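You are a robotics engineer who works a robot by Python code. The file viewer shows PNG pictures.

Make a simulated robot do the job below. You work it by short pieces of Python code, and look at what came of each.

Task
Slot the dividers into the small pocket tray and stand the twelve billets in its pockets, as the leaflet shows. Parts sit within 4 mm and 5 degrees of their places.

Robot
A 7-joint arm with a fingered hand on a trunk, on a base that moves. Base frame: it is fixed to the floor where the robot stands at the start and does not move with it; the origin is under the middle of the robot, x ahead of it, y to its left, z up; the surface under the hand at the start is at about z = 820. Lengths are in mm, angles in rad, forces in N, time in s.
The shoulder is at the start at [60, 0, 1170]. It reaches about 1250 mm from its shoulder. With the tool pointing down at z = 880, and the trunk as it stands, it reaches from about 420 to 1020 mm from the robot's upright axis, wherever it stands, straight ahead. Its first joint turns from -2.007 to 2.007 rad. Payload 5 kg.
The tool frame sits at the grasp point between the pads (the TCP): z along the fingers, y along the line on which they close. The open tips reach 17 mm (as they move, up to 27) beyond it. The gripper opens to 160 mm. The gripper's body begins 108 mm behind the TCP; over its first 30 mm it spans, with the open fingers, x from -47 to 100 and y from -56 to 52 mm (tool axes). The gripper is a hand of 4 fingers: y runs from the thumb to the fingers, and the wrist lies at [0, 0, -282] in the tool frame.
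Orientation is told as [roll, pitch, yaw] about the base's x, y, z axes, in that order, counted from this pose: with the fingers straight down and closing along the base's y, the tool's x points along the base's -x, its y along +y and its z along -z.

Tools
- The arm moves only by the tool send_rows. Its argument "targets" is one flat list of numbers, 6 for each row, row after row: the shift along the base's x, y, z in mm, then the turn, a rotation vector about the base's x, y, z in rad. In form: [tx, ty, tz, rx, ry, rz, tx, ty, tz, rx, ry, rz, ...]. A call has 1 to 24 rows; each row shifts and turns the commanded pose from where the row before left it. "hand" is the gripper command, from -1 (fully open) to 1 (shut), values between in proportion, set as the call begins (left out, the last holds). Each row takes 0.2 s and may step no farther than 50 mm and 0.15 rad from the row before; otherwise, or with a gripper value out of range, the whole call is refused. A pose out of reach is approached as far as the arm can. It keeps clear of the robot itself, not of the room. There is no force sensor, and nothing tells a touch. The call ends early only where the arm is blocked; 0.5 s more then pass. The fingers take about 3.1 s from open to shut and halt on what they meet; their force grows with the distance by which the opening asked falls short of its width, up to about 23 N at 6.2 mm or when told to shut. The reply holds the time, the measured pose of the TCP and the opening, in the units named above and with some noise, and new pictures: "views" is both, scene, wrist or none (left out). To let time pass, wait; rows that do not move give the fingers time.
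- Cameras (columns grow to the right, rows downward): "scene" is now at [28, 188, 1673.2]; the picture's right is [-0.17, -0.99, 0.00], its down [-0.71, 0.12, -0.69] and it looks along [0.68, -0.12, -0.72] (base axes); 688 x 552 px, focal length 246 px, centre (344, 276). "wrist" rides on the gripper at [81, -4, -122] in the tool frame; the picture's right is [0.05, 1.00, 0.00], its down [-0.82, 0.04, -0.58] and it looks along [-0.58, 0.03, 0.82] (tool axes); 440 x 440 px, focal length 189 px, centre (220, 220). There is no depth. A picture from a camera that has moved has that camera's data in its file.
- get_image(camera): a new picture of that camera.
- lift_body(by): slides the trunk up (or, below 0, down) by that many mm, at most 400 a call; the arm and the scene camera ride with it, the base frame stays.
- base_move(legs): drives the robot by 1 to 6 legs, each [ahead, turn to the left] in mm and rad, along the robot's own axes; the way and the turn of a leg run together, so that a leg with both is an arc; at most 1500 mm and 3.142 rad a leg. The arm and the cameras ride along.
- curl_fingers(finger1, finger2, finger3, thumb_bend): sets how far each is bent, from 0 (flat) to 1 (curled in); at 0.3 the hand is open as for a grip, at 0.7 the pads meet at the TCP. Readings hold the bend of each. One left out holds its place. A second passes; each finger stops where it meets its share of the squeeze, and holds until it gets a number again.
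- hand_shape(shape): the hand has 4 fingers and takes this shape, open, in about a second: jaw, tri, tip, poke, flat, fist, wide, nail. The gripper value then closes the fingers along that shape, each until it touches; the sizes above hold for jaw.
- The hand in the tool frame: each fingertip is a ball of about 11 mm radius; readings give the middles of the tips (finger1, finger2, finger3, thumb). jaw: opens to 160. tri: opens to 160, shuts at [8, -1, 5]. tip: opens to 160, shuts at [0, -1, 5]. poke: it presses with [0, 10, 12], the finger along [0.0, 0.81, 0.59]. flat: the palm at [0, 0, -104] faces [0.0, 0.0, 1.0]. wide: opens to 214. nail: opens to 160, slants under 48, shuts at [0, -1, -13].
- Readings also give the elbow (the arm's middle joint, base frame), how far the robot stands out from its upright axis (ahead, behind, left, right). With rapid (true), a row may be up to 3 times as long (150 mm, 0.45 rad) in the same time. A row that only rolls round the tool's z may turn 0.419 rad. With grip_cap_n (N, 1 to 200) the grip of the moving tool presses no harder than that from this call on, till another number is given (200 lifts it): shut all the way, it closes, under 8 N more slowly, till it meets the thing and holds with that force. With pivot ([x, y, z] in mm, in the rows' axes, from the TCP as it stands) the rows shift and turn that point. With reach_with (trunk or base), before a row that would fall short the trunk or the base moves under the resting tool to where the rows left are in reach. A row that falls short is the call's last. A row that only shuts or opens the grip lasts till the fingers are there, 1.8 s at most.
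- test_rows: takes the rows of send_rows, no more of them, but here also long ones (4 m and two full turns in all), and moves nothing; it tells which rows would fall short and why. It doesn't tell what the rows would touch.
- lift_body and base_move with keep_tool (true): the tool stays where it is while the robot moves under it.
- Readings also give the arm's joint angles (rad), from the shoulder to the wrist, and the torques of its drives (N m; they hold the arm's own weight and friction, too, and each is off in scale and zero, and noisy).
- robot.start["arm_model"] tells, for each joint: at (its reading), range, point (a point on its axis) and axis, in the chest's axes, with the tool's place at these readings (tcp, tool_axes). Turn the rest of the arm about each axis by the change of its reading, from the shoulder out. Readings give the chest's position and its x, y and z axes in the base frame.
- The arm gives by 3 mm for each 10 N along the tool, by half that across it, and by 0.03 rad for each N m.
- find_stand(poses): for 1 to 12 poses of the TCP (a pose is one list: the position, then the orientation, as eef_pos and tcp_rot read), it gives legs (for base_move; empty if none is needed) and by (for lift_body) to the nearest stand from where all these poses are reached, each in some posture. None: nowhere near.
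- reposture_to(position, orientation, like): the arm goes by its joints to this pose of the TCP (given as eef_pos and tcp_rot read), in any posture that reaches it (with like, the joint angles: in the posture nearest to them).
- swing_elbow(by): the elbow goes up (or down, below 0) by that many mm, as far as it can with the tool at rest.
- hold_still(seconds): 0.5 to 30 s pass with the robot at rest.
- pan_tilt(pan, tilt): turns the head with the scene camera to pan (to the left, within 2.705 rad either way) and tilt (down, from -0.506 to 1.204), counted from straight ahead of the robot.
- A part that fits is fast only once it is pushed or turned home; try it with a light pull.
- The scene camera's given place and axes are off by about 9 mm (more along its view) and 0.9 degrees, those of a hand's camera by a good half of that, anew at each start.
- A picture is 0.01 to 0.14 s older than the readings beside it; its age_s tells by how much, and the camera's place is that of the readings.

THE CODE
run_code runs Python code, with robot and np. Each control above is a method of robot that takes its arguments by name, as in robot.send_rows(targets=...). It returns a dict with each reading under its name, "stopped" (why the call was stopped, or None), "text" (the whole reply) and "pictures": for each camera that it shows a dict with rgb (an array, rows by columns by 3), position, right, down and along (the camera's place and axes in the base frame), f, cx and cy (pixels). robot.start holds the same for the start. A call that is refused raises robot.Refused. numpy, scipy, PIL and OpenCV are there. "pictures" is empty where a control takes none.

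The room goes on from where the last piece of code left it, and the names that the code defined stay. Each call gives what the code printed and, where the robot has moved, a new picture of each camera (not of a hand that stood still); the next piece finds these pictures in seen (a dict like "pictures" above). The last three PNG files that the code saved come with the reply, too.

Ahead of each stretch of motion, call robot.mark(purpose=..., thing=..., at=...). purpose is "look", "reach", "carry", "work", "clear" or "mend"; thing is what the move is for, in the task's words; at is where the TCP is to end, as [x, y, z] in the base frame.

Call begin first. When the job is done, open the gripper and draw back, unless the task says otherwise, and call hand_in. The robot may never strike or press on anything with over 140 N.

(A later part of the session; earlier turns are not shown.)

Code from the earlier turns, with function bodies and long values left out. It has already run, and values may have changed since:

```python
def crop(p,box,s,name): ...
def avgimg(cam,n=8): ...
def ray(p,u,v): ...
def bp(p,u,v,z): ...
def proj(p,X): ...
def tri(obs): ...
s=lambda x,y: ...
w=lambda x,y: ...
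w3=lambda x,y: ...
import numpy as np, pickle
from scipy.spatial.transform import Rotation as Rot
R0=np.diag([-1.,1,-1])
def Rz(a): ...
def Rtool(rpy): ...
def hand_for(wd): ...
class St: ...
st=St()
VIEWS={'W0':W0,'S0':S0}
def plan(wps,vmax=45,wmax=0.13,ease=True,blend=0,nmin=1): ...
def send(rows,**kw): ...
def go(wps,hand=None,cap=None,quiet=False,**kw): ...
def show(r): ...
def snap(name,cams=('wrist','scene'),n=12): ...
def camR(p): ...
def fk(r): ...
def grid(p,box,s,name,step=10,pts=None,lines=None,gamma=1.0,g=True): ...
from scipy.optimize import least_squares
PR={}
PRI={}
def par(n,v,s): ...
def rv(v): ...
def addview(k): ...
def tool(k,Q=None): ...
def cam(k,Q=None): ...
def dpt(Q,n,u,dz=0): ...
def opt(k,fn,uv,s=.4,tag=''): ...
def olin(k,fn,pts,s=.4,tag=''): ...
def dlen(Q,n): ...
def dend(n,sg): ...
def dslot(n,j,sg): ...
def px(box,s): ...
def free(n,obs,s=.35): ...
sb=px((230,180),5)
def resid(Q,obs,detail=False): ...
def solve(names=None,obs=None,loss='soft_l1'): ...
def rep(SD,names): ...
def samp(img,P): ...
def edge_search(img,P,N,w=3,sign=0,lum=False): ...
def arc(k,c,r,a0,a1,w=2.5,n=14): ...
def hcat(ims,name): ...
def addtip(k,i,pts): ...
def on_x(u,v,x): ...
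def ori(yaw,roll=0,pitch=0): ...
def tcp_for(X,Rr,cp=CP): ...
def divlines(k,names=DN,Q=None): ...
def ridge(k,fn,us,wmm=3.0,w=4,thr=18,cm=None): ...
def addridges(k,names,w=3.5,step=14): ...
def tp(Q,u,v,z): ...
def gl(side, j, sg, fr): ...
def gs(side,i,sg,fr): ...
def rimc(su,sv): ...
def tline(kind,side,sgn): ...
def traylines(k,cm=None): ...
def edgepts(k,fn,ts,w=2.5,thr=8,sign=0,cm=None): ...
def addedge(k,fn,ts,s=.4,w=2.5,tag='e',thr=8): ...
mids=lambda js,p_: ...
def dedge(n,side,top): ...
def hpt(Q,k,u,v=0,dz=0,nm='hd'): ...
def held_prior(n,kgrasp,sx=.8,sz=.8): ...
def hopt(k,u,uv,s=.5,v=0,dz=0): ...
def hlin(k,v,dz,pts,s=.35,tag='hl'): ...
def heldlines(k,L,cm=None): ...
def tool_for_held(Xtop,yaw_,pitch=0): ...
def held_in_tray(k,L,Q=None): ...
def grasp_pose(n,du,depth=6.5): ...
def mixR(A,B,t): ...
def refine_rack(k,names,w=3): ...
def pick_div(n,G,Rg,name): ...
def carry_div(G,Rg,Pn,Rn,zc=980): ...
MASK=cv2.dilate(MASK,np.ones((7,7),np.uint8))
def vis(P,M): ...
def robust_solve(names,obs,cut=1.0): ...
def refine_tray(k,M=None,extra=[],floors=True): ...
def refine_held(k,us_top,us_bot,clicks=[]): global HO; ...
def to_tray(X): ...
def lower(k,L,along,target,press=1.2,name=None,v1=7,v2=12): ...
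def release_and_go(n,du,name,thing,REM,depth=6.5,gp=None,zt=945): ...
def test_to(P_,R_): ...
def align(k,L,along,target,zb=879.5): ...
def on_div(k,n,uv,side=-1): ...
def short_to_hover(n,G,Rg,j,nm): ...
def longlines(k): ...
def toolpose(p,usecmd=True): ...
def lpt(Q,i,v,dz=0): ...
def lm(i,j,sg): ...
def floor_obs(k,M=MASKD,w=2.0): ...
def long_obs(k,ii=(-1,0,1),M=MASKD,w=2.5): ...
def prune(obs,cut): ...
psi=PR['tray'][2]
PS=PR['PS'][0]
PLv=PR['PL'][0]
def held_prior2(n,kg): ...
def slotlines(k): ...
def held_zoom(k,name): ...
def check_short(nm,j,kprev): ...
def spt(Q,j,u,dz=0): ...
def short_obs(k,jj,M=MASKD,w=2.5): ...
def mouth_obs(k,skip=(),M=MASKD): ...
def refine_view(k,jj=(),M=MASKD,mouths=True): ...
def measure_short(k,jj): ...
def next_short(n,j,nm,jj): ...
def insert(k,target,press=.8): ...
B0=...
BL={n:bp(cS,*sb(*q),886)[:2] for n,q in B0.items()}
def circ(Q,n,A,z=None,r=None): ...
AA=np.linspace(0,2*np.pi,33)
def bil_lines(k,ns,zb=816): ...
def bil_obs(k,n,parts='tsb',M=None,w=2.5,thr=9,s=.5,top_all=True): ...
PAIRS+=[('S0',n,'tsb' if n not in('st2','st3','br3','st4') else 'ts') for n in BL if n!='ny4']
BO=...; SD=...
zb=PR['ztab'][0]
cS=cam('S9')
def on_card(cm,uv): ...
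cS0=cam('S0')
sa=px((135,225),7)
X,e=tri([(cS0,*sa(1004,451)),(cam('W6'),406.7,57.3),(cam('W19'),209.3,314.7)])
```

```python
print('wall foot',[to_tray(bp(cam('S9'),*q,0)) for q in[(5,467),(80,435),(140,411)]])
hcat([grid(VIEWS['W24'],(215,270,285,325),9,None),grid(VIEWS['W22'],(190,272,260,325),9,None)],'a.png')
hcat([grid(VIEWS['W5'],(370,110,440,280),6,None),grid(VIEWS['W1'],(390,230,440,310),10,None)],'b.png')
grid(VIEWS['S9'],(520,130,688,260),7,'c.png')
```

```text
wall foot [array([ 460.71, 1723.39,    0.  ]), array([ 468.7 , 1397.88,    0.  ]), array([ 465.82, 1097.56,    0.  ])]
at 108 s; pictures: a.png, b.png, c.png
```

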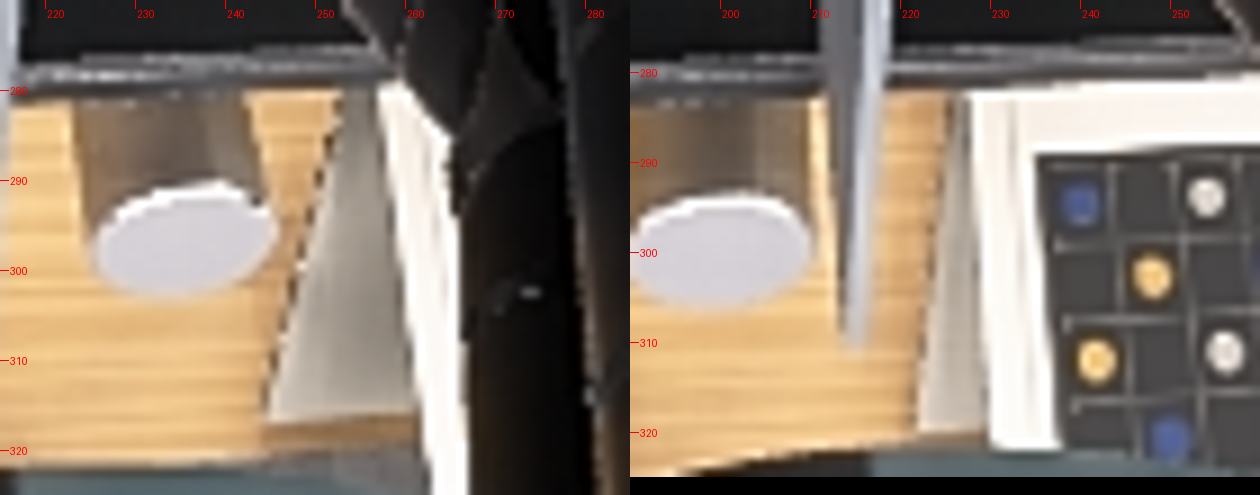

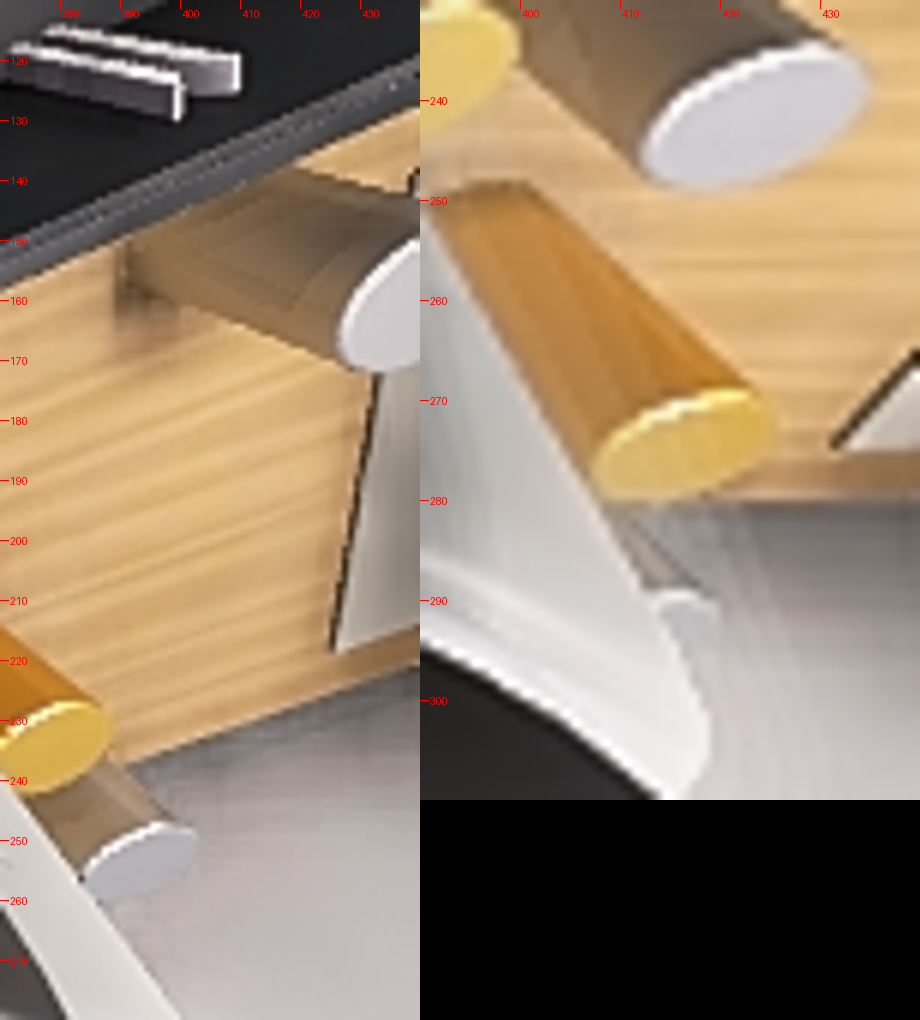

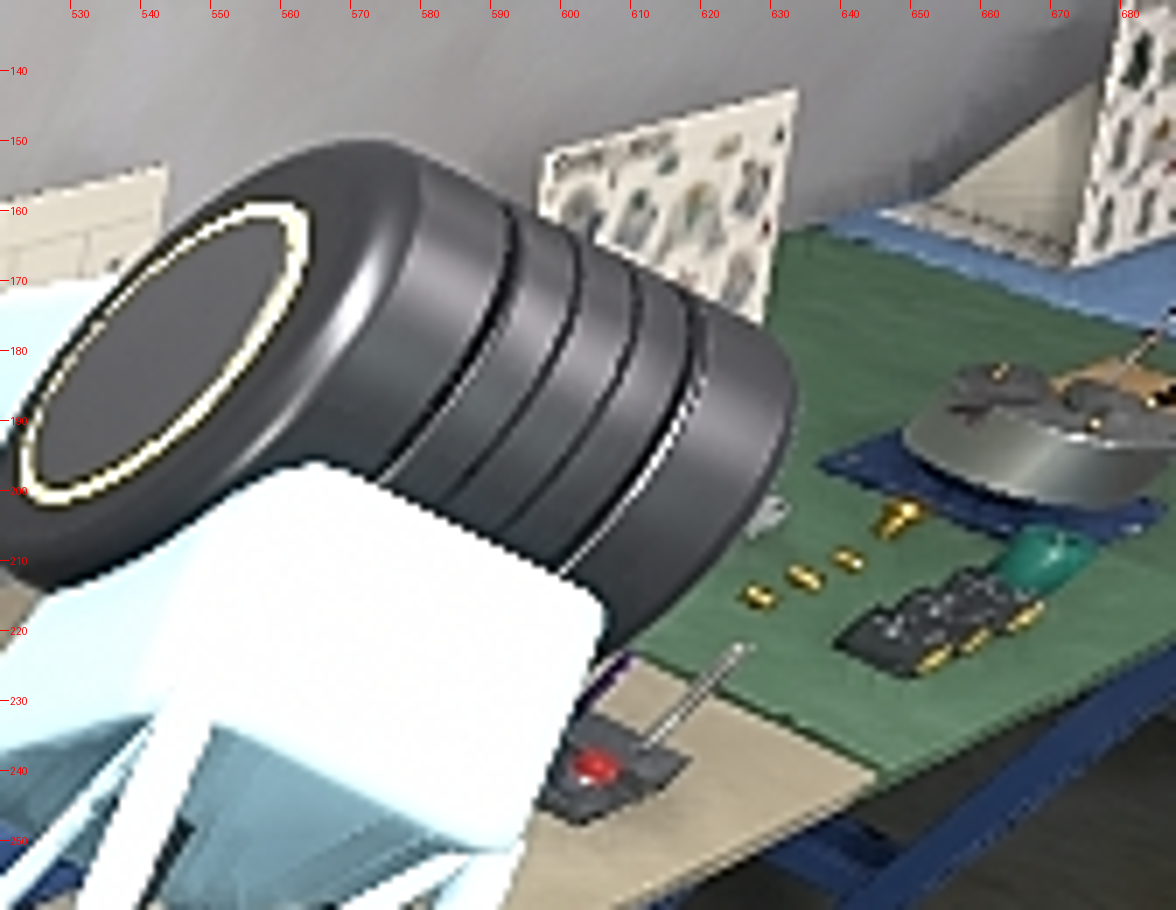

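```python
robot.mark(purpose='clear',thing='short divider',at=list(map(float,st.p+[0,0,45])))
r=send([np.zeros(6)],hand=hand_for(12))
p0=st.p.copy(); Rc=st.R; Rb=ori(psi-np.radians(48),.035)
Gb=np.r_[PR['bst2'],PR['bz'][0]-2]
robot.mark(purpose='reach',thing='steel billet',at=list(map(float,Gb)))
r=go([(p0+[0,0,25],Rc,20),(p0+[0,0,58],Rc,35),(np.r_[(.2*p0+.8*Gb)[:2],975],Rb,45)],blend=1)
r=robot.hand_shape(shape='tip'); st.last=r; print(r['text'])
snap('30'); addview('W30'); addview('S30')
grid(VIEWS['W30'],(0,0,440,440),3,'a.png',step=20,lines=bil_lines('W30',BL,819)); grid(VIEWS['S30'],(260,200,420,405),6.5,'b.png',gamma=.8)
```

```text
t 111.4 pos [711.0, 119.2, 975.4] rot [0.036, 0.006, -0.553] cmd [711.03 118.56 975.  ] [ 0.035   0.     -0.5528] grip 12.4
time_s: 112.3
eef_pos: [710.6, 119.3, 975.2]
tcp_rot: [0.036, 0.004, -0.551]
grip_width: 159.6
shape: tip
bend: [0.06, 0.31, 0.1, 0.32]
fingertips: [[30.2, 120.6, -10.0], [-0.1, 88.9, 7.0], [-29.1, 114.9, -6.2], [0.0, -87.3, 6.2]]
joint angles: [0.01, 0.59, 0.234, 1.813, -0.148, 0.733, -0.726]
joint torques: [-1.43, -36.55, 3.45, -11.55, 0.22, -0.33, 0.22]
elbow: [371.4, 7.3, 1559.8]
trunk travel left (down, up): [-525.0, 465.0]
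robot x, y, heading: [3.3, -1.8, 0.001]
stands out: [813.0, 310.0, 350.0, 350.0]
chest position: [-0.3, 0.4, 1170.3]
chest axes: [[1.0, 0.0, -0.0001], [0.0, 1.0, -0.0001], [0.0001, 0.0001, 1.0]]
head pan, tilt: [-0.171, 0.805]
at 112 s; pictures: scene, wrist, a.png, b.png
```

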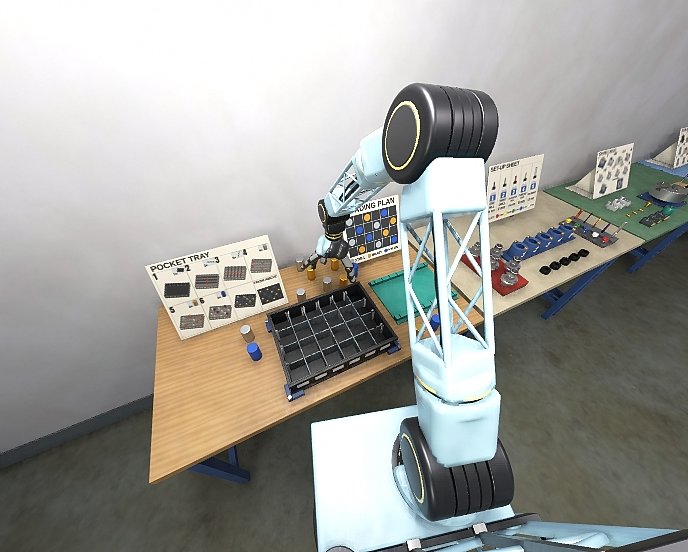

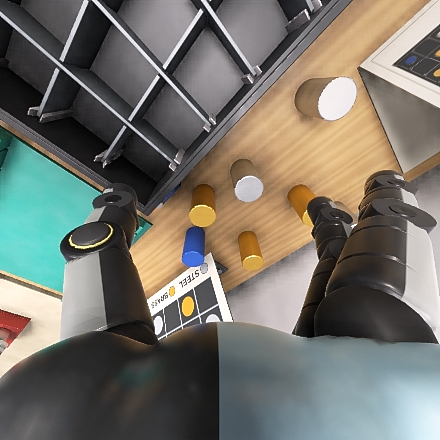

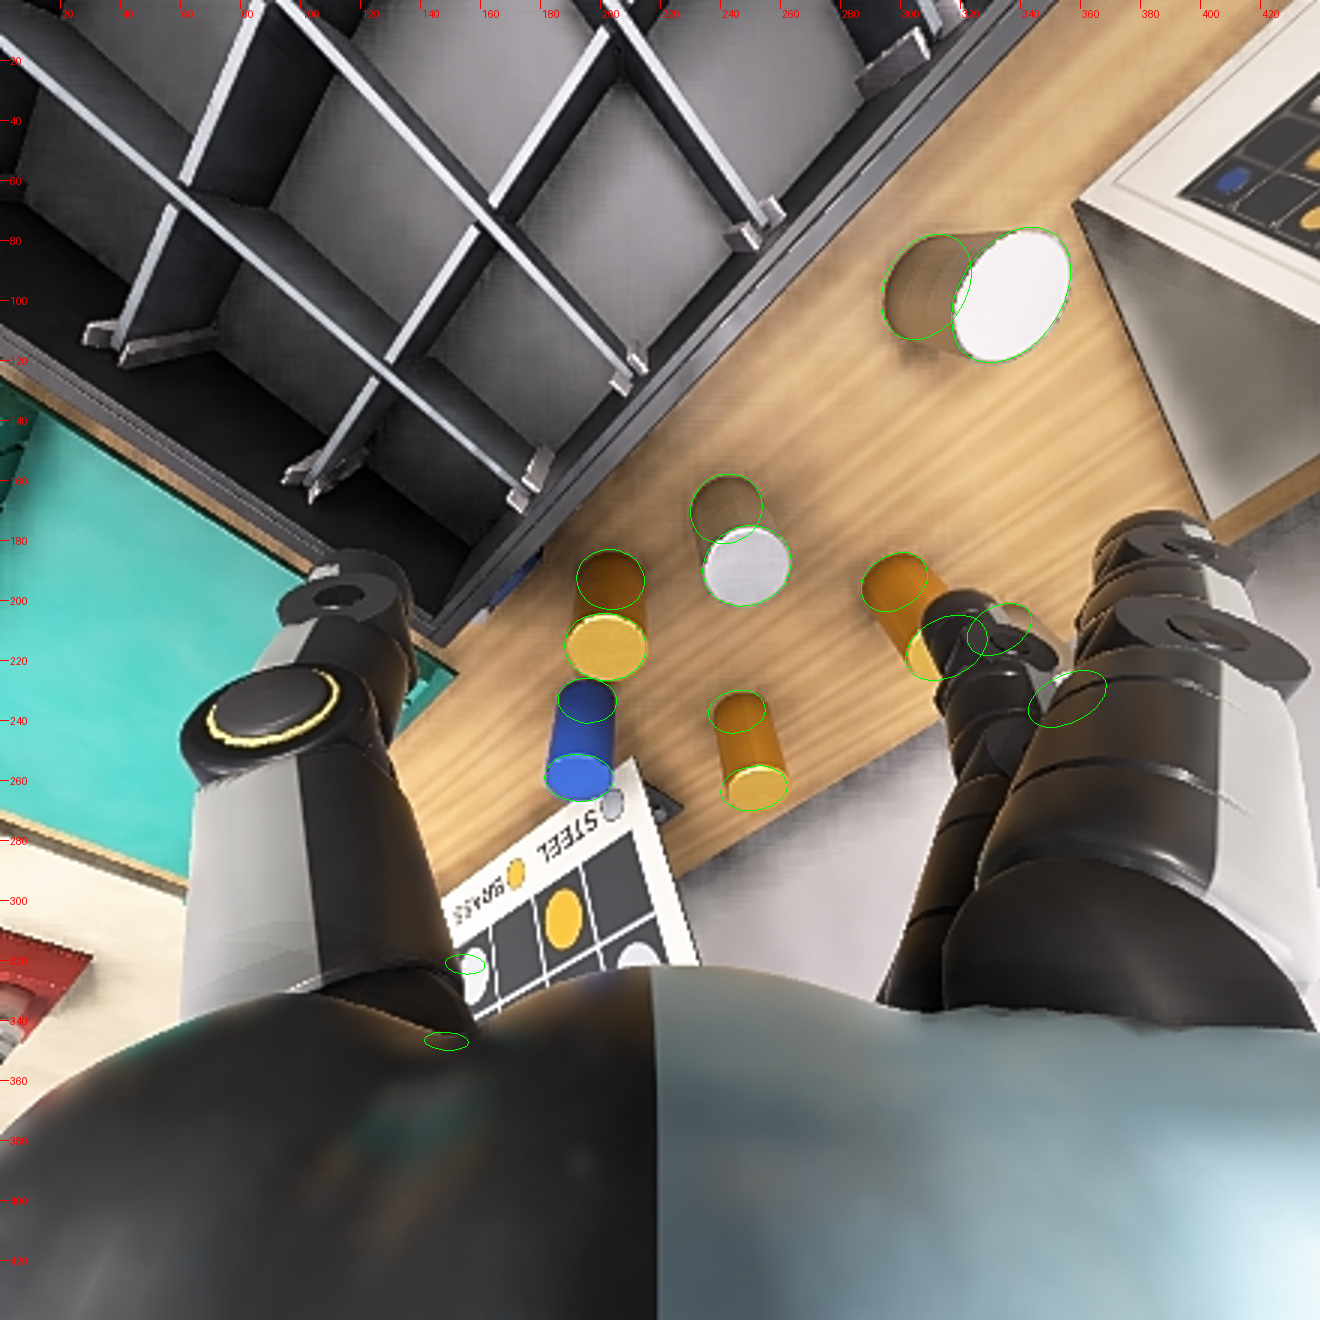

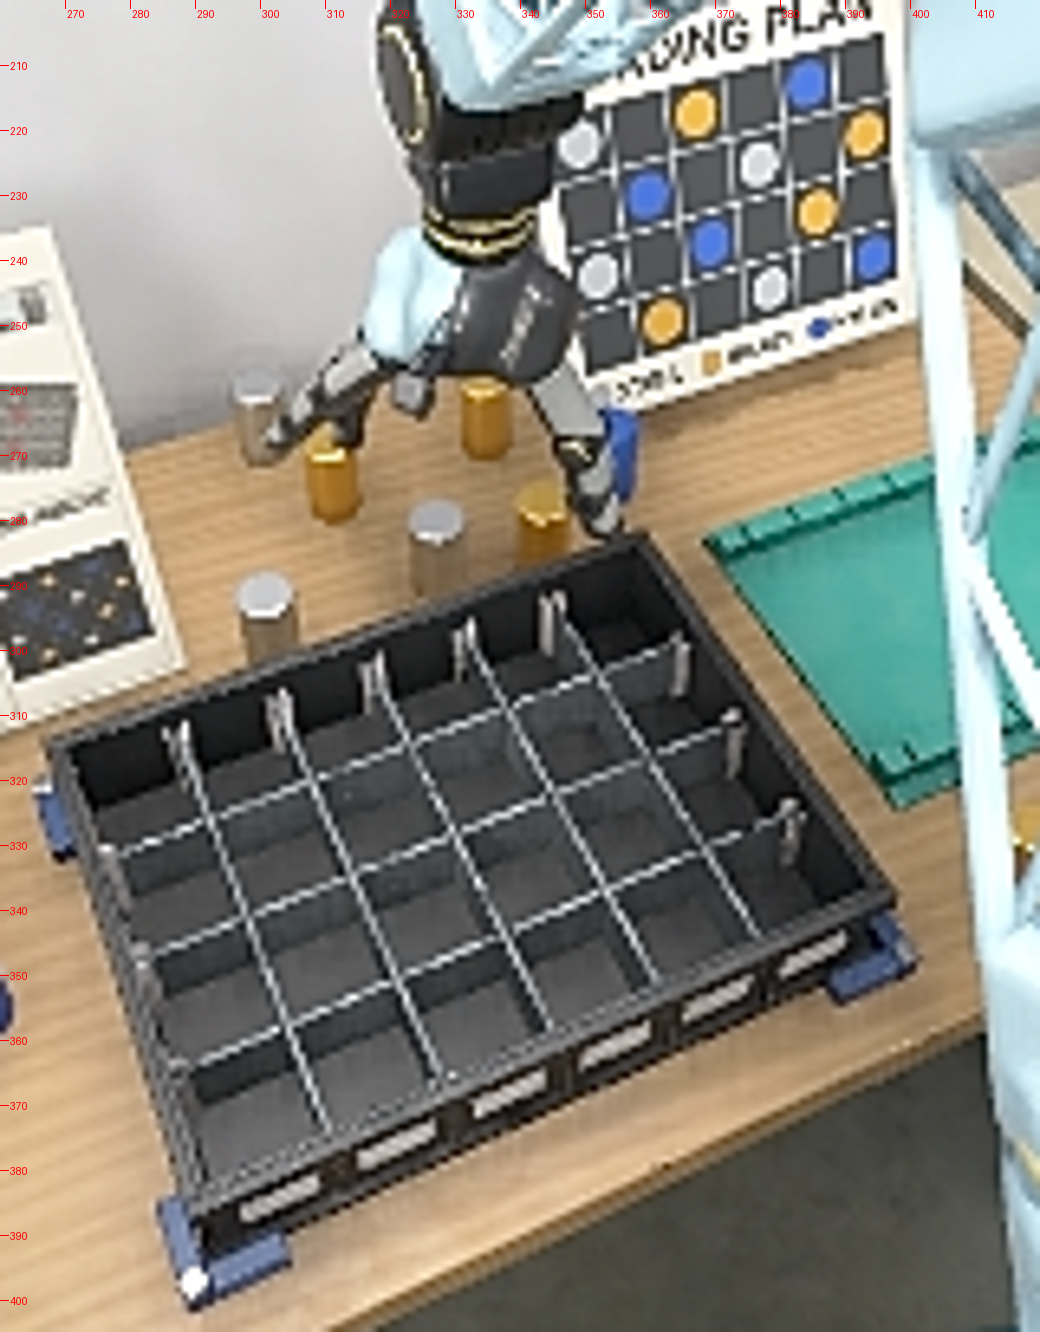

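```python
r_=robot.test_rows(targets=[0,0,0,0,0,0]); print(r_['text']); 
t,R=tool('W30'); ft=[v for k_,v in r_.items() if 'fingertips' in k_][0]; print((np.array(ft)-st.p)@(st.R.as_matrix()@R0))
cm=cam('W30')
def on_x(u,v,x):
    o=R.T@(cm['position']-t); d=R.T@ray(cm,u,v); return o+d*(x-o[0])/d[0]
print('f1 DIP',on_x(1188/3,546/3,41),'PIP',on_x(1207/3,633/3,42))
def sph(k,pts,x,rad):
    cm=cam(k); t,R=tool(k); o=R.T@(cm['position']-t); D=np.array([R.T@ray(cm,*q) for q in pts])
    f=lambda p:np.linalg.norm(np.cross(D,np.array([x,*p])-o),axis=1)-rad
    return least_squares(f,[120,-10]).x
pts=np.array([(1094,570),(1100,545),(1115,526),(1140,514),(1165,510),(1190,513)])/3
print(sph('W30',pts,30,10.5))
grid(VIEWS['W30'],(295,160,440,270),9,'a.png',gamma=.7,pts=pts)
```

```text
every row is in reach
fingertips at the last pose, as now bent (base frame): [[748.0, 236.0, 989.0], [758.0, 194.0, 971.0], [797.0, 200.0, 986.0], [665.0, 45.0, 966.0]]
[[ 30.2  119.78  -9.81]
 [ -0.36  88.67   7.11]
 [-30.4  114.77  -6.99]
 [  0.55 -87.03   5.96]]
f1 DIP [ 41.   100.52 -26.12] PIP [ 42.    75.22 -61.36]
[114.37  -5.55]
at 112 s; pictures: scene, wrist, a.png
```

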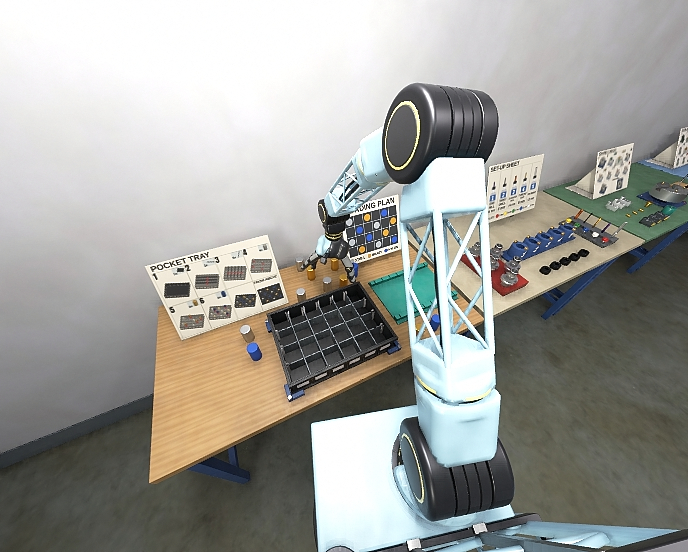

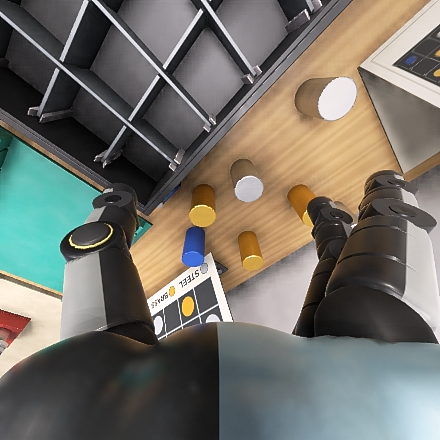

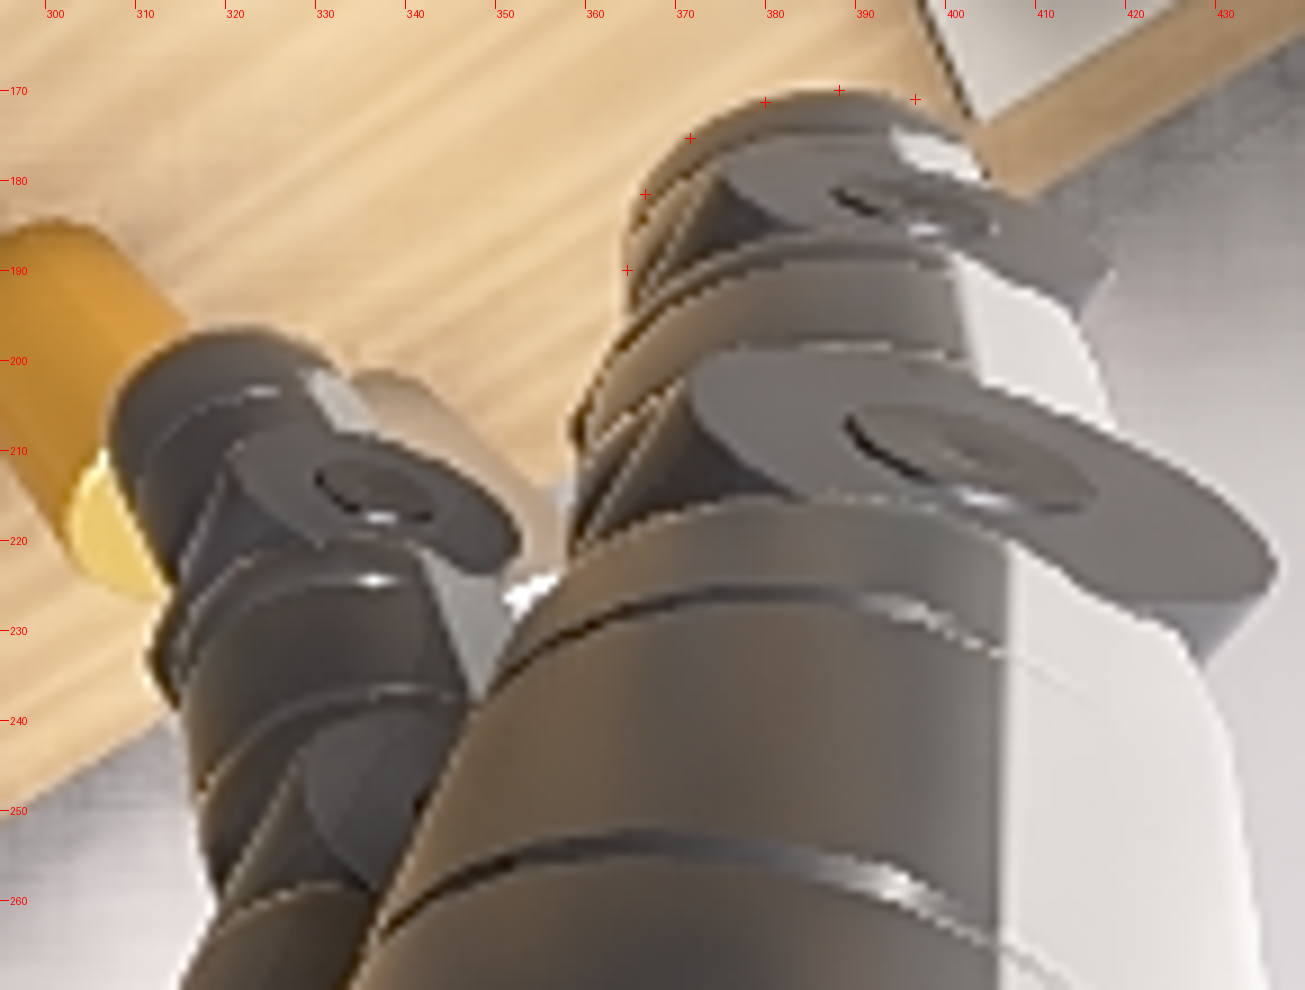

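```python
RB=PR['br'][0]; BH=67.5; ZF=PR['zf'][0]; ZTAB=PR['bz'][0]-BH; Hu,Hv=PR['H']; ZR=PR['zr'][0]
EXT=np.array([124.,-13.])
def hand_spheres(w):
    g=w/2; C=[]
    def cap(a,b,r0,r1,grp):
        a=np.array(a,float);b=np.array(b,float);n=max(2,int(np.linalg.norm(b-a)/(r0/3))+1)
        for t_ in np.linspace(0,1,n): C.append([*(a+t_*(b-a)),r0+t_*(r1-r0),grp])
    y=g+11; s_=np.radians(46-(y-21.5)*.853); tip=[0,y,6]; dip=[0,y+25*np.sin(s_),6-25*np.cos(s_)]; f=(y-21.5)/68.5; pip=[0,53.4+16.5*f,-50.2-6.8*f]
    cap(tip,dip,11,11.5,0);cap(dip,pip,12,13,0);cap(pip,[0,40,-110],13,15,2)
    y=-g-13; f=(-y-24.5)/68; s_=np.radians(26-44*f); tip=[0,y,4.5]; ip=[0,y-24*np.sin(s_),4.5-24*np.cos(s_)]; mp=[0,-56.5-10*f,-53.8-4*f]
    cap(tip,ip,13,13.5,0);cap(ip,mp,14,15,0);cap(mp,[0,-36,-112],15,19,2)
    for x in(-30,30):
        cap([x,*EXT],[x,106,-30],11,11.5,1);cap([x,106,-30],[x,77.5,-62],12,13,1);cap([x,77.5,-62],[x,40,-110],13,15,1)
    for x in(-25,25):
        for y in(-30,27): cap([x,y,-128],[x,y*.6,-160],27,27,2)
    cap([40,-4,-170],[88,-4,-135],15,22,2);cap([0,0,-165],[0,0,-240],42,50,2);cap([0,0,-250],[0,0,-285],62,62,2)
    return np.array(C)
def sd_box(P,c,h,M=None):
    q=P-c
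    if M is not None: q=q@M
    q=np.abs(q)-h; return np.linalg.norm(np.maximum(q,0),axis=-1)+np.minimum(q.max(-1),0)
def sd_cyl(P,c,z0,z1):
    q=np.stack([np.linalg.norm(P[...,:2]-c,axis=-1)-RB,np.abs(P[...,2]-(z0+z1)/2)-(z1-z0)/2],-1); return np.linalg.norm(np.maximum(q,0),axis=-1)+np.minimum(q.max(-1),0)
BOX=[]
def box(nm,lo,hi): lo=np.array(lo,float);hi=np.array(hi,float); BOX.append((nm,(lo+hi)/2,np.abs(hi-lo)/2,None))
for s_ in(-1,1):
    box('rim',[s_*Hu,-Hv-11.4,819],[s_*(Hu+11.4),Hv+11.4,ZR]); box('rim',[-Hu-11.4,s_*Hv,819],[Hu+11.4,s_*(Hv+11.4),ZR])
    for j in range(-2,3): box('guide',[s_*Hu,j*PLv-6,819],[s_*(Hu-8),j*PLv+6,876.7])
    for i in(-1,0,1): box('guide',[i*PS-6,s_*Hv,819],[i*PS+6,s_*(Hv-8),876.7])
for i in(-1,0,1): box('div',[i*PS-1.5,-Hv,819],[i*PS+1.5,Hv,ZF+50])
for j in range(-2,3): box('div',[-Hu,j*PLv-1.5,819],[Hu,j*PLv+1.5,ZF+50])
box('wall',[472,-2000,0],[600,2000,3000])
def card(nm,u0,z0,u1,z1,v0,v1):
    d=np.array([u1-u0,0,z1-z0],float);L=np.linalg.norm(d);d/=L;n=np.array([d[2],0,-d[0]])
    BOX.append((nm,np.array([(u0+u1)/2,(v0+v1)/2,(z0+z1)/2])+3*n,np.array([L/2,abs(v1-v0)/2,3.]),np.stack([d,[0,1,0],n],1)))
card('plan',277.3,864.8,380,1115,-513,-210); card('leaflet',216,820,362,1095,100,600)
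box('planleg',[290,-480,819],[400,-240,900])
POS={n:(to_tray([*PR['b'+n],0])[:2],ZTAB) for n in BL}
def pocket(r_,c_): return np.array([(1.5-r_)*PS,(2.5-c_)*PLv])
CPT=np.array([0,0,5.25])
def Rt(yw,roll,lean): return (Rot.from_euler('z',yw)*Rot.from_euler('y',lean)*Rot.from_euler('x',roll))
def clear(C,X,Rr,pos,skip=None,detail=False):
    P=(C[:,:3]-CPT)@(Rr.as_matrix()@R0).T+X
    D=[sd_box(P,c,h,M) for nm,c,h,M in BOX]+[sd_cyl(P,c,z,z+BH) for n,(c,z) in pos.items() if n!=skip]; nms=[b_[0] for b_ in BOX]+[n for n in pos if n!=skip]
    D=np.array(D)-C[:,3]; out=[]
    for g in(0,1,2):
        d=D[:,C[:,4]==g].min(1); out.append((round(float(d.min()),1),nms[int(d.argmin())]) if detail else d.min())
    return out
Cpick=hand_spheres(54); Crel=hand_spheres(2*RB+2)
def ztip(zb,roll,Dmin): return zb+BH-Dmin-abs(roll-.024)*31
def min_h(pk,yw,roll,lean,Dmin,pos,skip,off=(0,0),need=(.3,3,10)):
    Rr=Rt(yw,roll,lean)
    for h in np.r_[0:8:.5,8:26:1]:
        c=clear(Crel,np.r_[pocket(*pk)+off,ztip(ZF,roll,Dmin)+h],Rr,pos,skip)
        if all(a>=b_ for a,b_ in zip(c,need)): return h
    return 99
PLAN=dict(steel=[(1,3),(3,3),(2,0),(0,0)],brass=[(0,2),(3,1),(1,5),(2,4)],nylon=[(1,1),(2,2),(3,5),(0,4)])
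pos=dict(POS)
for roll in(.024,.06,.1):
    print('roll',roll)
    print(' yaw   ',' '.join('%5d'%y for y in range(-180,121,15)))
    for pk in PLAN['steel']: print(pk,' '.join('%5.1f'%min_h(pk,np.radians(y),roll,0,5.5,pos,None) for y in range(-180,121,15)))
    for n in('st1','st2','st3','st4'):
        print(n,'  ',' '.join('%5.0f'%min(np.array(clear(Cpick,np.r_[POS[n][0],ztip(ZTAB,roll,5.5)],Rt(np.radians(y),roll,0),pos,n))*[1,1,.5]) for y in range(-180,121,15)))
```

```text
roll 0.024
 yaw     -180  -165  -150  -135  -120  -105   -90   -75   -60   -45   -30   -15     0    15    30    45    60    75    90   105   120
(1, 3)   1.5   1.5   1.5   1.0   1.0   1.5   1.5   1.5   1.0   1.0   1.5   1.5   1.5   1.5   1.5   0.0   1.0   1.5   1.5   1.5   1.0
(3, 3)   1.5   1.5   1.5  16.0  20.0  22.0  22.0  22.0  20.0  16.0   1.5   1.5   1.5   1.5   1.5   9.0  17.0  19.0  19.0  19.0  17.0
(2, 0)  22.0  22.0  22.0  19.0   4.0   1.5   1.5   1.5   1.0  15.0  19.0  20.0  20.0  20.0  19.0  15.0   1.0   1.5   1.5   1.5   4.0
(0, 0)  22.0  22.0  22.0  19.0  17.0  19.0  19.0  19.0  17.0  15.0  19.0  20.0  20.0  20.0  19.0  16.0  20.0  22.0  22.0  22.0  20.0
st1      -18   -15   -24   -45   -59   -64   -60   -64   -59   -45   -24     2     6     5     4     3     3     1    -1     1     1
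st2        3    10     5     5     5     6     5     5     5     7     4    -0     2     3     0    -0     3    12    10    12     3
st3        5     5     5     5     5     1     0    -9   -14   -14   -14   -14     9    -1    10    -1     5     1    -0     1     5
st4       -1     6     1    16     4    -1     3    -1     4    16    21    20    19    20    21    25    25    17    11    11    -1
roll 0.06
 yaw     -180  -165  -150  -135  -120  -105   -90   -75   -60   -45   -30   -15     0    15    30    45    60    75    90   105   120
(1, 3)   4.0   4.0   4.0   2.0   3.0   4.0   4.0   4.0   3.0   2.0   4.0   4.0   4.0   4.0   4.0   2.0   3.0   4.0   4.0   4.0   3.0
(3, 3)   4.0   4.0   4.0  18.0  23.0  24.0  24.0  24.0  23.0  18.0   4.0   4.0   4.0   4.0   4.0   8.0  17.0  19.0  19.0  19.0  17.0
(2, 0)  24.0  24.0  24.0  21.0   6.5   4.0   4.0   4.0   3.0  15.0  19.0  20.0  20.0  20.0  19.0  15.0   3.0   4.0   4.0   4.0   6.5
(0, 0)  24.0  24.0  24.0  21.0  17.0  19.0  19.0  19.0  17.0  15.0  19.0  20.0  20.0  20.0  19.0  18.0  23.0  24.0  24.0  24.0  23.0
st1      -18   -15   -24   -45   -58   -63   -59   -63   -58   -45   -24     3     6     4     2     0    -1    -2    -3    -2    -1
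st2        4    11     9     8     8     9     8     8     8    10     3    -1     1     5     3     3     5    13    11    13     5
st3        8     7     8     8     4    -0    -2    -9   -15   -14   -15   -13    11     2    11     2     6     2     1     2     6
st4        2     8     4    18     6     2     5     2     6    18    20    18    17    18    20    24    25    17    12    12     2
roll 0.1
 yaw     -180  -165  -150  -135  -120  -105   -90   -75   -60   -45   -30   -15     0    15    30    45    60    75    90   105   120
(1, 3)   6.5   6.5   6.5   4.5   5.5   6.5   6.5   6.5   5.5   4.5   6.5   6.5   6.5   6.5   6.5   4.5   5.5   6.5   6.5   6.5   5.5
(3, 3)   6.5   6.5   6.5  20.0  25.0  99.0  99.0  99.0  25.0  20.0   6.5   6.5   6.5   6.5   6.5   7.5  17.0  19.0  19.0  19.0  17.0
(2, 0)  99.0  99.0  99.0  24.0   9.0   6.5   6.5   6.5   5.5  15.0  19.0  20.0  20.0  20.0  19.0  15.0   5.5   6.5   6.5   6.5   9.0
(0, 0)  99.0  99.0  99.0  24.0  17.0  19.0  19.0  19.0  17.0  15.0  19.0  20.0  20.0  20.0  19.0  20.0  25.0  99.0  99.0  99.0  25.0
st1      -18   -14   -23   -44   -57   -62   -58   -62   -57   -44   -23     3     6     2    -1    -4    -6    -8    -8    -8    -6
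st2        4    12    12    12    12    10     8    10    12    12     2    -3    -0     8     6     7     7    14    13    14     7
st3       11     6    10    10     2    -2    -4    -9   -14   -13   -15   -13    12     6    13     6     7     3     2     3     5
st4        6    11     7    20     9     4     8     4     9    20    17    16    15    16    18    22    26    18    13    13     6
at 112 s; pictures: none, as the robot has not moved
```

```python
Crel0=hand_spheres(2*RB+1)
def min_h2(pk,Rr,zt,pos,off,need=(.0,3,10),C=None):
    C=Crel0 if C is None else C
    ok=lambda h:all(a>=b_ for a,b_ in zip(clear(C,np.r_[pocket(*pk)+off,zt+h],Rr,pos),need))
    if ok(0): return 0
    lo,hi=0,26
    if not ok(hi): return 99
    for _ in range(6):
        m=(lo+hi)/2
        if ok(m): hi=m
        else: lo=m
    return hi
pos={n:v for n,v in POS.items() if n[:2]!='st'}
for pk in[(0,0),(3,5)]:
  sg=np.sign(pocket(*pk))
  if pk==(3,5): pos={n:v for n,v in POS.items() if n in('ny4',)}; pos['a']=(pocket(2,4),ZF); pos['b']=(pocket(3,3),ZF); pos['c']=(pocket(1,5),ZF)
  for o in(0,1.2):
    res=[]
    for y in [y0+d for y0 in(-135,-45,45,135) for d in range(-15,16,3)]:
        for lean in range(-50,51,10):
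            for roll in(-.03,.024,.07):
                h=min_h2(pk,Rt(np.radians(y),roll,np.radians(lean)),ztip(ZF,roll,5.5),pos,-sg*o); res.append((round(h,1),y,lean,roll))
    res.sort(); print(pk,o,res[:14]); print('   lean0',[r_ for r_ in res if r_[2]==0][:5]); print('   lean<=20',[r_ for r_ in res if abs(r_[2])<=20][:5])
```

```text
(0, 0) 0 [(10.2, -48, 10, 0.024), (10.2, -48, 10, 0.07), (10.6, -51, -20, 0.024), (10.6, -51, -10, 0.07), (10.6, -48, 0, 0.07), (11.0, -51, -20, 0.07), (11.0, -51, -10, 0.024), (11.0, -51, 0, 0.07), (11.0, -48, 0, 0.024), (11.0, -48, 20, 0.024), (11.4, -51, -30, 0.024), (11.4, -51, 0, 0.024), (11.4, -48, -10, 0.024), (11.4, -48, 20, 0.07)]
   lean0 [(10.6, -48, 0, 0.07), (11.0, -51, 0, 0.07), (11.0, -48, 0, 0.024), (11.4, -51, 0, 0.024), (13.0, -126, 0, 0.024)]
   lean<=20 [(10.2, -48, 10, 0.024), (10.2, -48, 10, 0.07), (10.6, -51, -20, 0.024), (10.6, -51, -10, 0.07), (10.6, -48, 0, 0.07)]
(0, 0) 1.2 [(7.7, -51, -10, 0.07), (7.7, -48, 0, 0.07), (8.5, -51, -10, 0.024), (8.5, -48, 0, 0.024), (8.5, -48, 10, 0.07), (8.5, -45, 20, 0.07), (8.9, -51, 0, 0.07), (8.9, -48, 10, 0.024), (9.3, -126, 20, 0.07), (9.3, -54, -20, 0.07), (9.3, -51, -20, 0.024), (9.3, -51, -20, 0.07), (9.3, -51, 0, 0.024), (9.3, -48, -10, 0.024)]
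   lean0 [(7.7, -48, 0, 0.07), (8.5, -48, 0, 0.024), (8.9, -51, 0, 0.07), (9.3, -51, 0, 0.024), (10.6, -45, 0, 0.07)]
   lean<=20 [(7.7, -51, -10, 0.07), (7.7, -48, 0, 0.07), (8.5, -51, -10, 0.024), (8.5, -48, 0, 0.024), (8.5, -48, 10, 0.07)]
(3, 5) 0 [(10.2, 132, 10, 0.024), (10.2, 132, 10, 0.07), (10.6, 129, -20, 0.024), (10.6, 129, -10, 0.07), (10.6, 132, 0, 0.07), (11.0, 129, -20, 0.07), (11.0, 129, -10, 0.024), (11.0, 129, 0, 0.07), (11.0, 132, 0, 0.024), (11.0, 132, 20, 0.024), (11.4, 129, -30, 0.024), (11.4, 129, 0, 0.024), (11.4, 132, -10, 0.024), (11.4, 132, 20, 0.07)]
   lean0 [(10.6, 132, 0, 0.07), (11.0, 129, 0, 0.07), (11.0, 132, 0, 0.024), (11.4, 129, 0, 0.024), (13.0, 54, 0, 0.024)]
   lean<=20 [(10.2, 132, 10, 0.024), (10.2, 132, 10, 0.07), (10.6, 129, -20, 0.024), (10.6, 129, -10, 0.07), (10.6, 132, 0, 0.07)]
(3, 5) 1.2 [(7.7, 129, -10, 0.07), (7.7, 132, 0, 0.07), (8.5, 129, -10, 0.024), (8.5, 132, 0, 0.024), (8.5, 132, 10, 0.07), (8.5, 135, 20, 0.07), (8.9, 129, 0, 0.07), (8.9, 132, 10, 0.024), (9.3, 54, 20, 0.07), (9.3, 126, -20, 0.07), (9.3, 129, -20, 0.024), (9.3, 129, -20, 0.07), (9.3, 129, 0, 0.024), (9.3, 132, -10, 0.024)]
   lean0 [(7.7, 132, 0, 0.07), (8.5, 132, 0, 0.024), (8.9, 129, 0, 0.07), (9.3, 129, 0, 0.024), (10.6, 135, 0, 0.07)]
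   lean<=20 [(7.7, 129, -10, 0.07), (7.7, 132, 0, 0.07), (8.5, 129, -10, 0.024), (8.5, 132, 0, 0.024), (8.5, 132, 10, 0.07)]
at 112 s; pictures: none, as the robot has not moved
```

```python
def W(Xt): return tp(PR,Xt[0],Xt[1],Xt[2])
def Rw(yw_deg,roll=.024,lean_deg=0): return Rt(psi+np.radians(yw_deg),roll,np.radians(lean_deg))
def tcpP(Xw,Rr): return np.array(Xw,float)-Rr.as_matrix()@R0@CPT
Rb=Rw(-45); DB=6.0
Gb=tcpP(np.r_[PR['bst2'],PR['bz'][0]-DB],Rb)
robot.mark(purpose='reach',thing='steel billet',at=list(map(float,Gb)))
r=go([(Gb+[0,0,62],Rb,14),(Gb+[0,0,38],Rb,8)],hand=hand_for(54)); print(r['fingertips'],r['bend'])
snap('31'); addview('W31'); addview('S31')
grid(VIEWS['W31'],(0,0,440,440),3,'a.png',step=20,lines=bil_lines('W31',BL,819))
```

```text
t 114.5 pos [753.1, 140.4, 924.1] rot [0.027, 0.004, -0.503] cmd [753.56 140.56 923.4 ] [ 0.024   0.     -0.5004] grip 61.5
[[29.8, 121.3, -10.5], [-0.4, 38.7, 6.1], [-29.9, 122.2, -12.1], [0.6, -46.2, 3.5]] [0.04, 0.56, 0.03, 0.53]
at 115 s; pictures: scene, wrist, a.png
```

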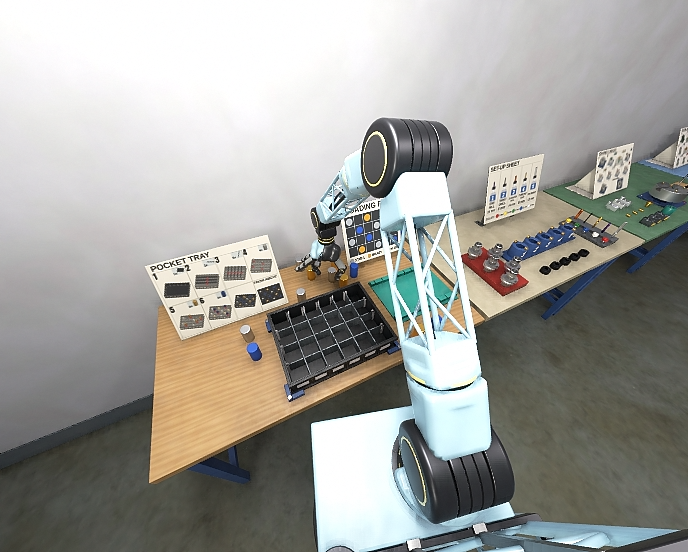

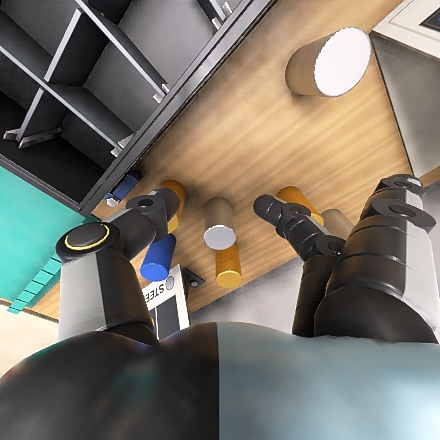

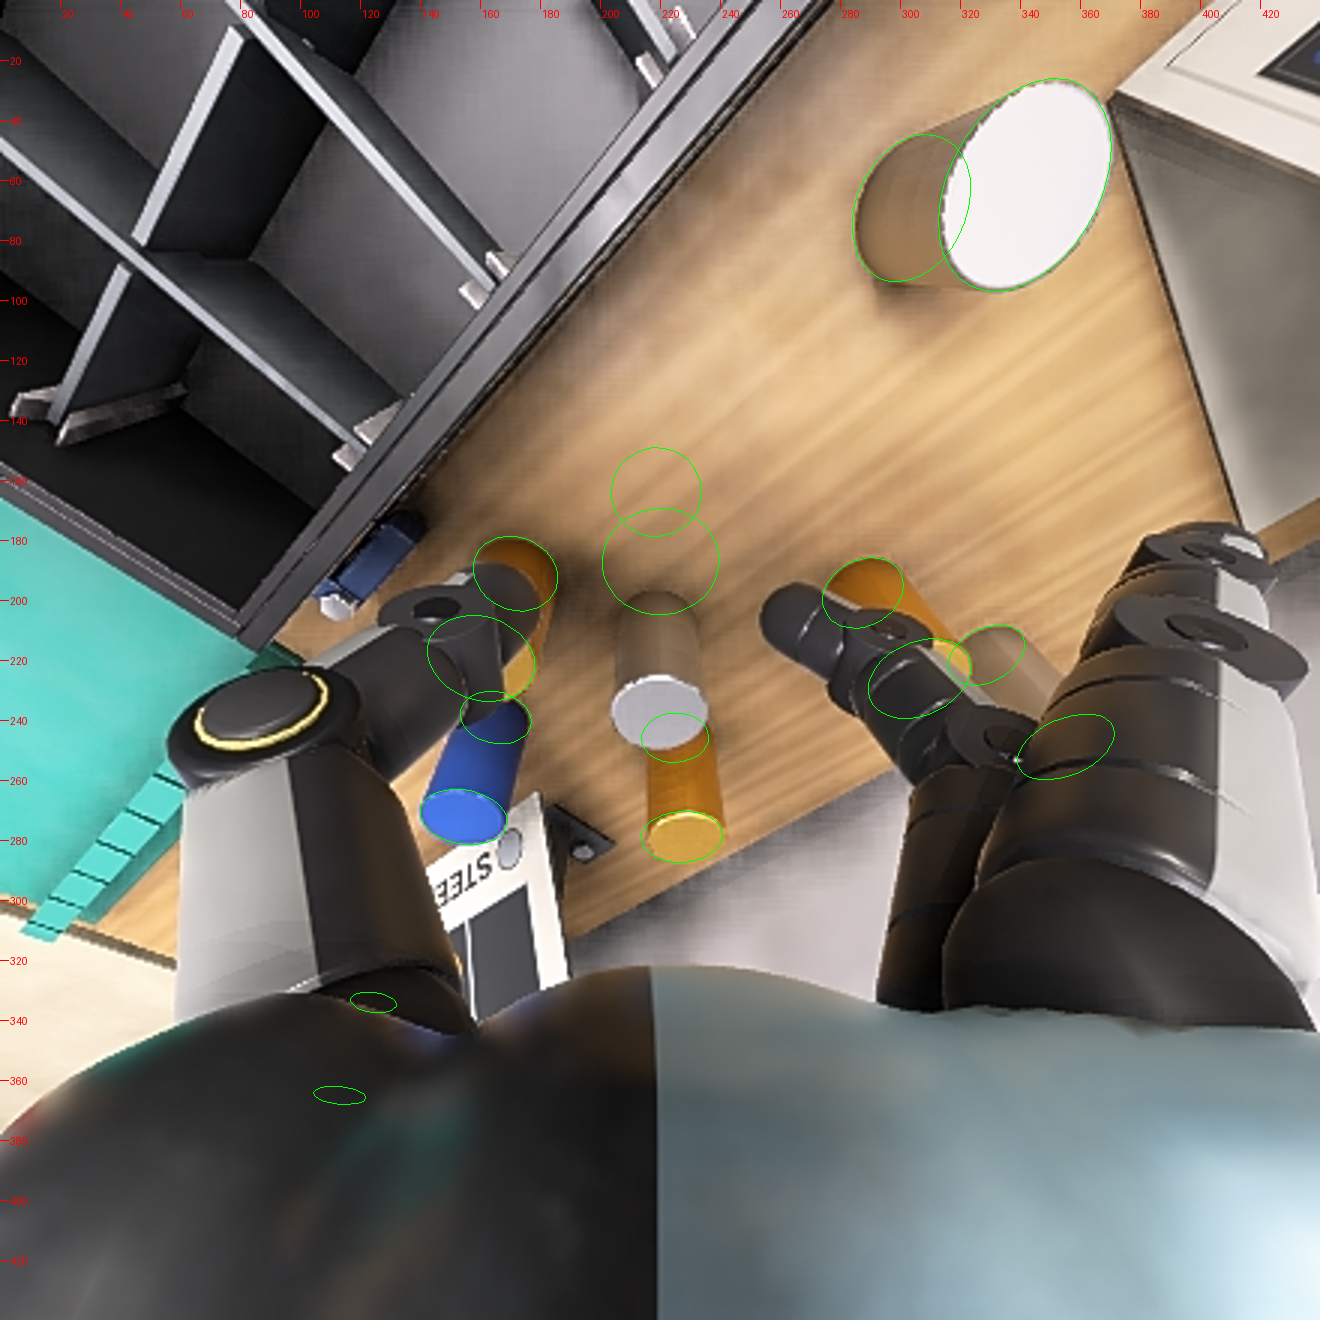

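```python
cm=cam('W31'); X=bp(cm,220,237,PR['bz'][0]); print(X,to_tray(X),'was',PR['bst2'],np.linalg.norm(X[:2]-PR['bst2']))
snap('32'); addview('W32'); addview('S32')
PR['bst2']=X[:2].copy(); PRI['bst2']=(X[:2].copy(),np.array([6.,6]))
for w_ in(3,2): o=bil_obs('W32','st2',w=w_); SD=solve(['bst2'],o)
print(PR['bst2'],to_tray([*PR['bst2'],0]),resid(PR,o,True)[0].round(1))
grid(VIEWS['W32'],(130,150,330,300),6,'a.png',lines=bil_lines('W32',BL,819))
hcat([grid(VIEWS[kk],(285,235,375,305),7.5,None,gamma=.8) for kk in('S30','S32')],'b.png')
```

```text
[809.6  113.51 886.15] [ 266.19 -121.59  886.15] was [753.62 140.67] 62.224321844076584
cost 45.12214808436041 n 33
cost 20.6720981397471 n 33
[811.3  112.64] [ 267.58 -122.9     0.  ] [-0.4  0.2 -0.  -0.4 -0.2 -0.5 -0.5  0.  -0.1 -0.1  0.1 -0.2  0.6  0.2  0.5 -0.4 -0.4 -0.4 -0.4 -0.8 -0.2 -0.4  0.  -0.1 -0.6 -0.5  0.8 -0.5  0.   0.4 -0.1
  0.5  0.8]
at 115 s; pictures: a.png, b.png
```

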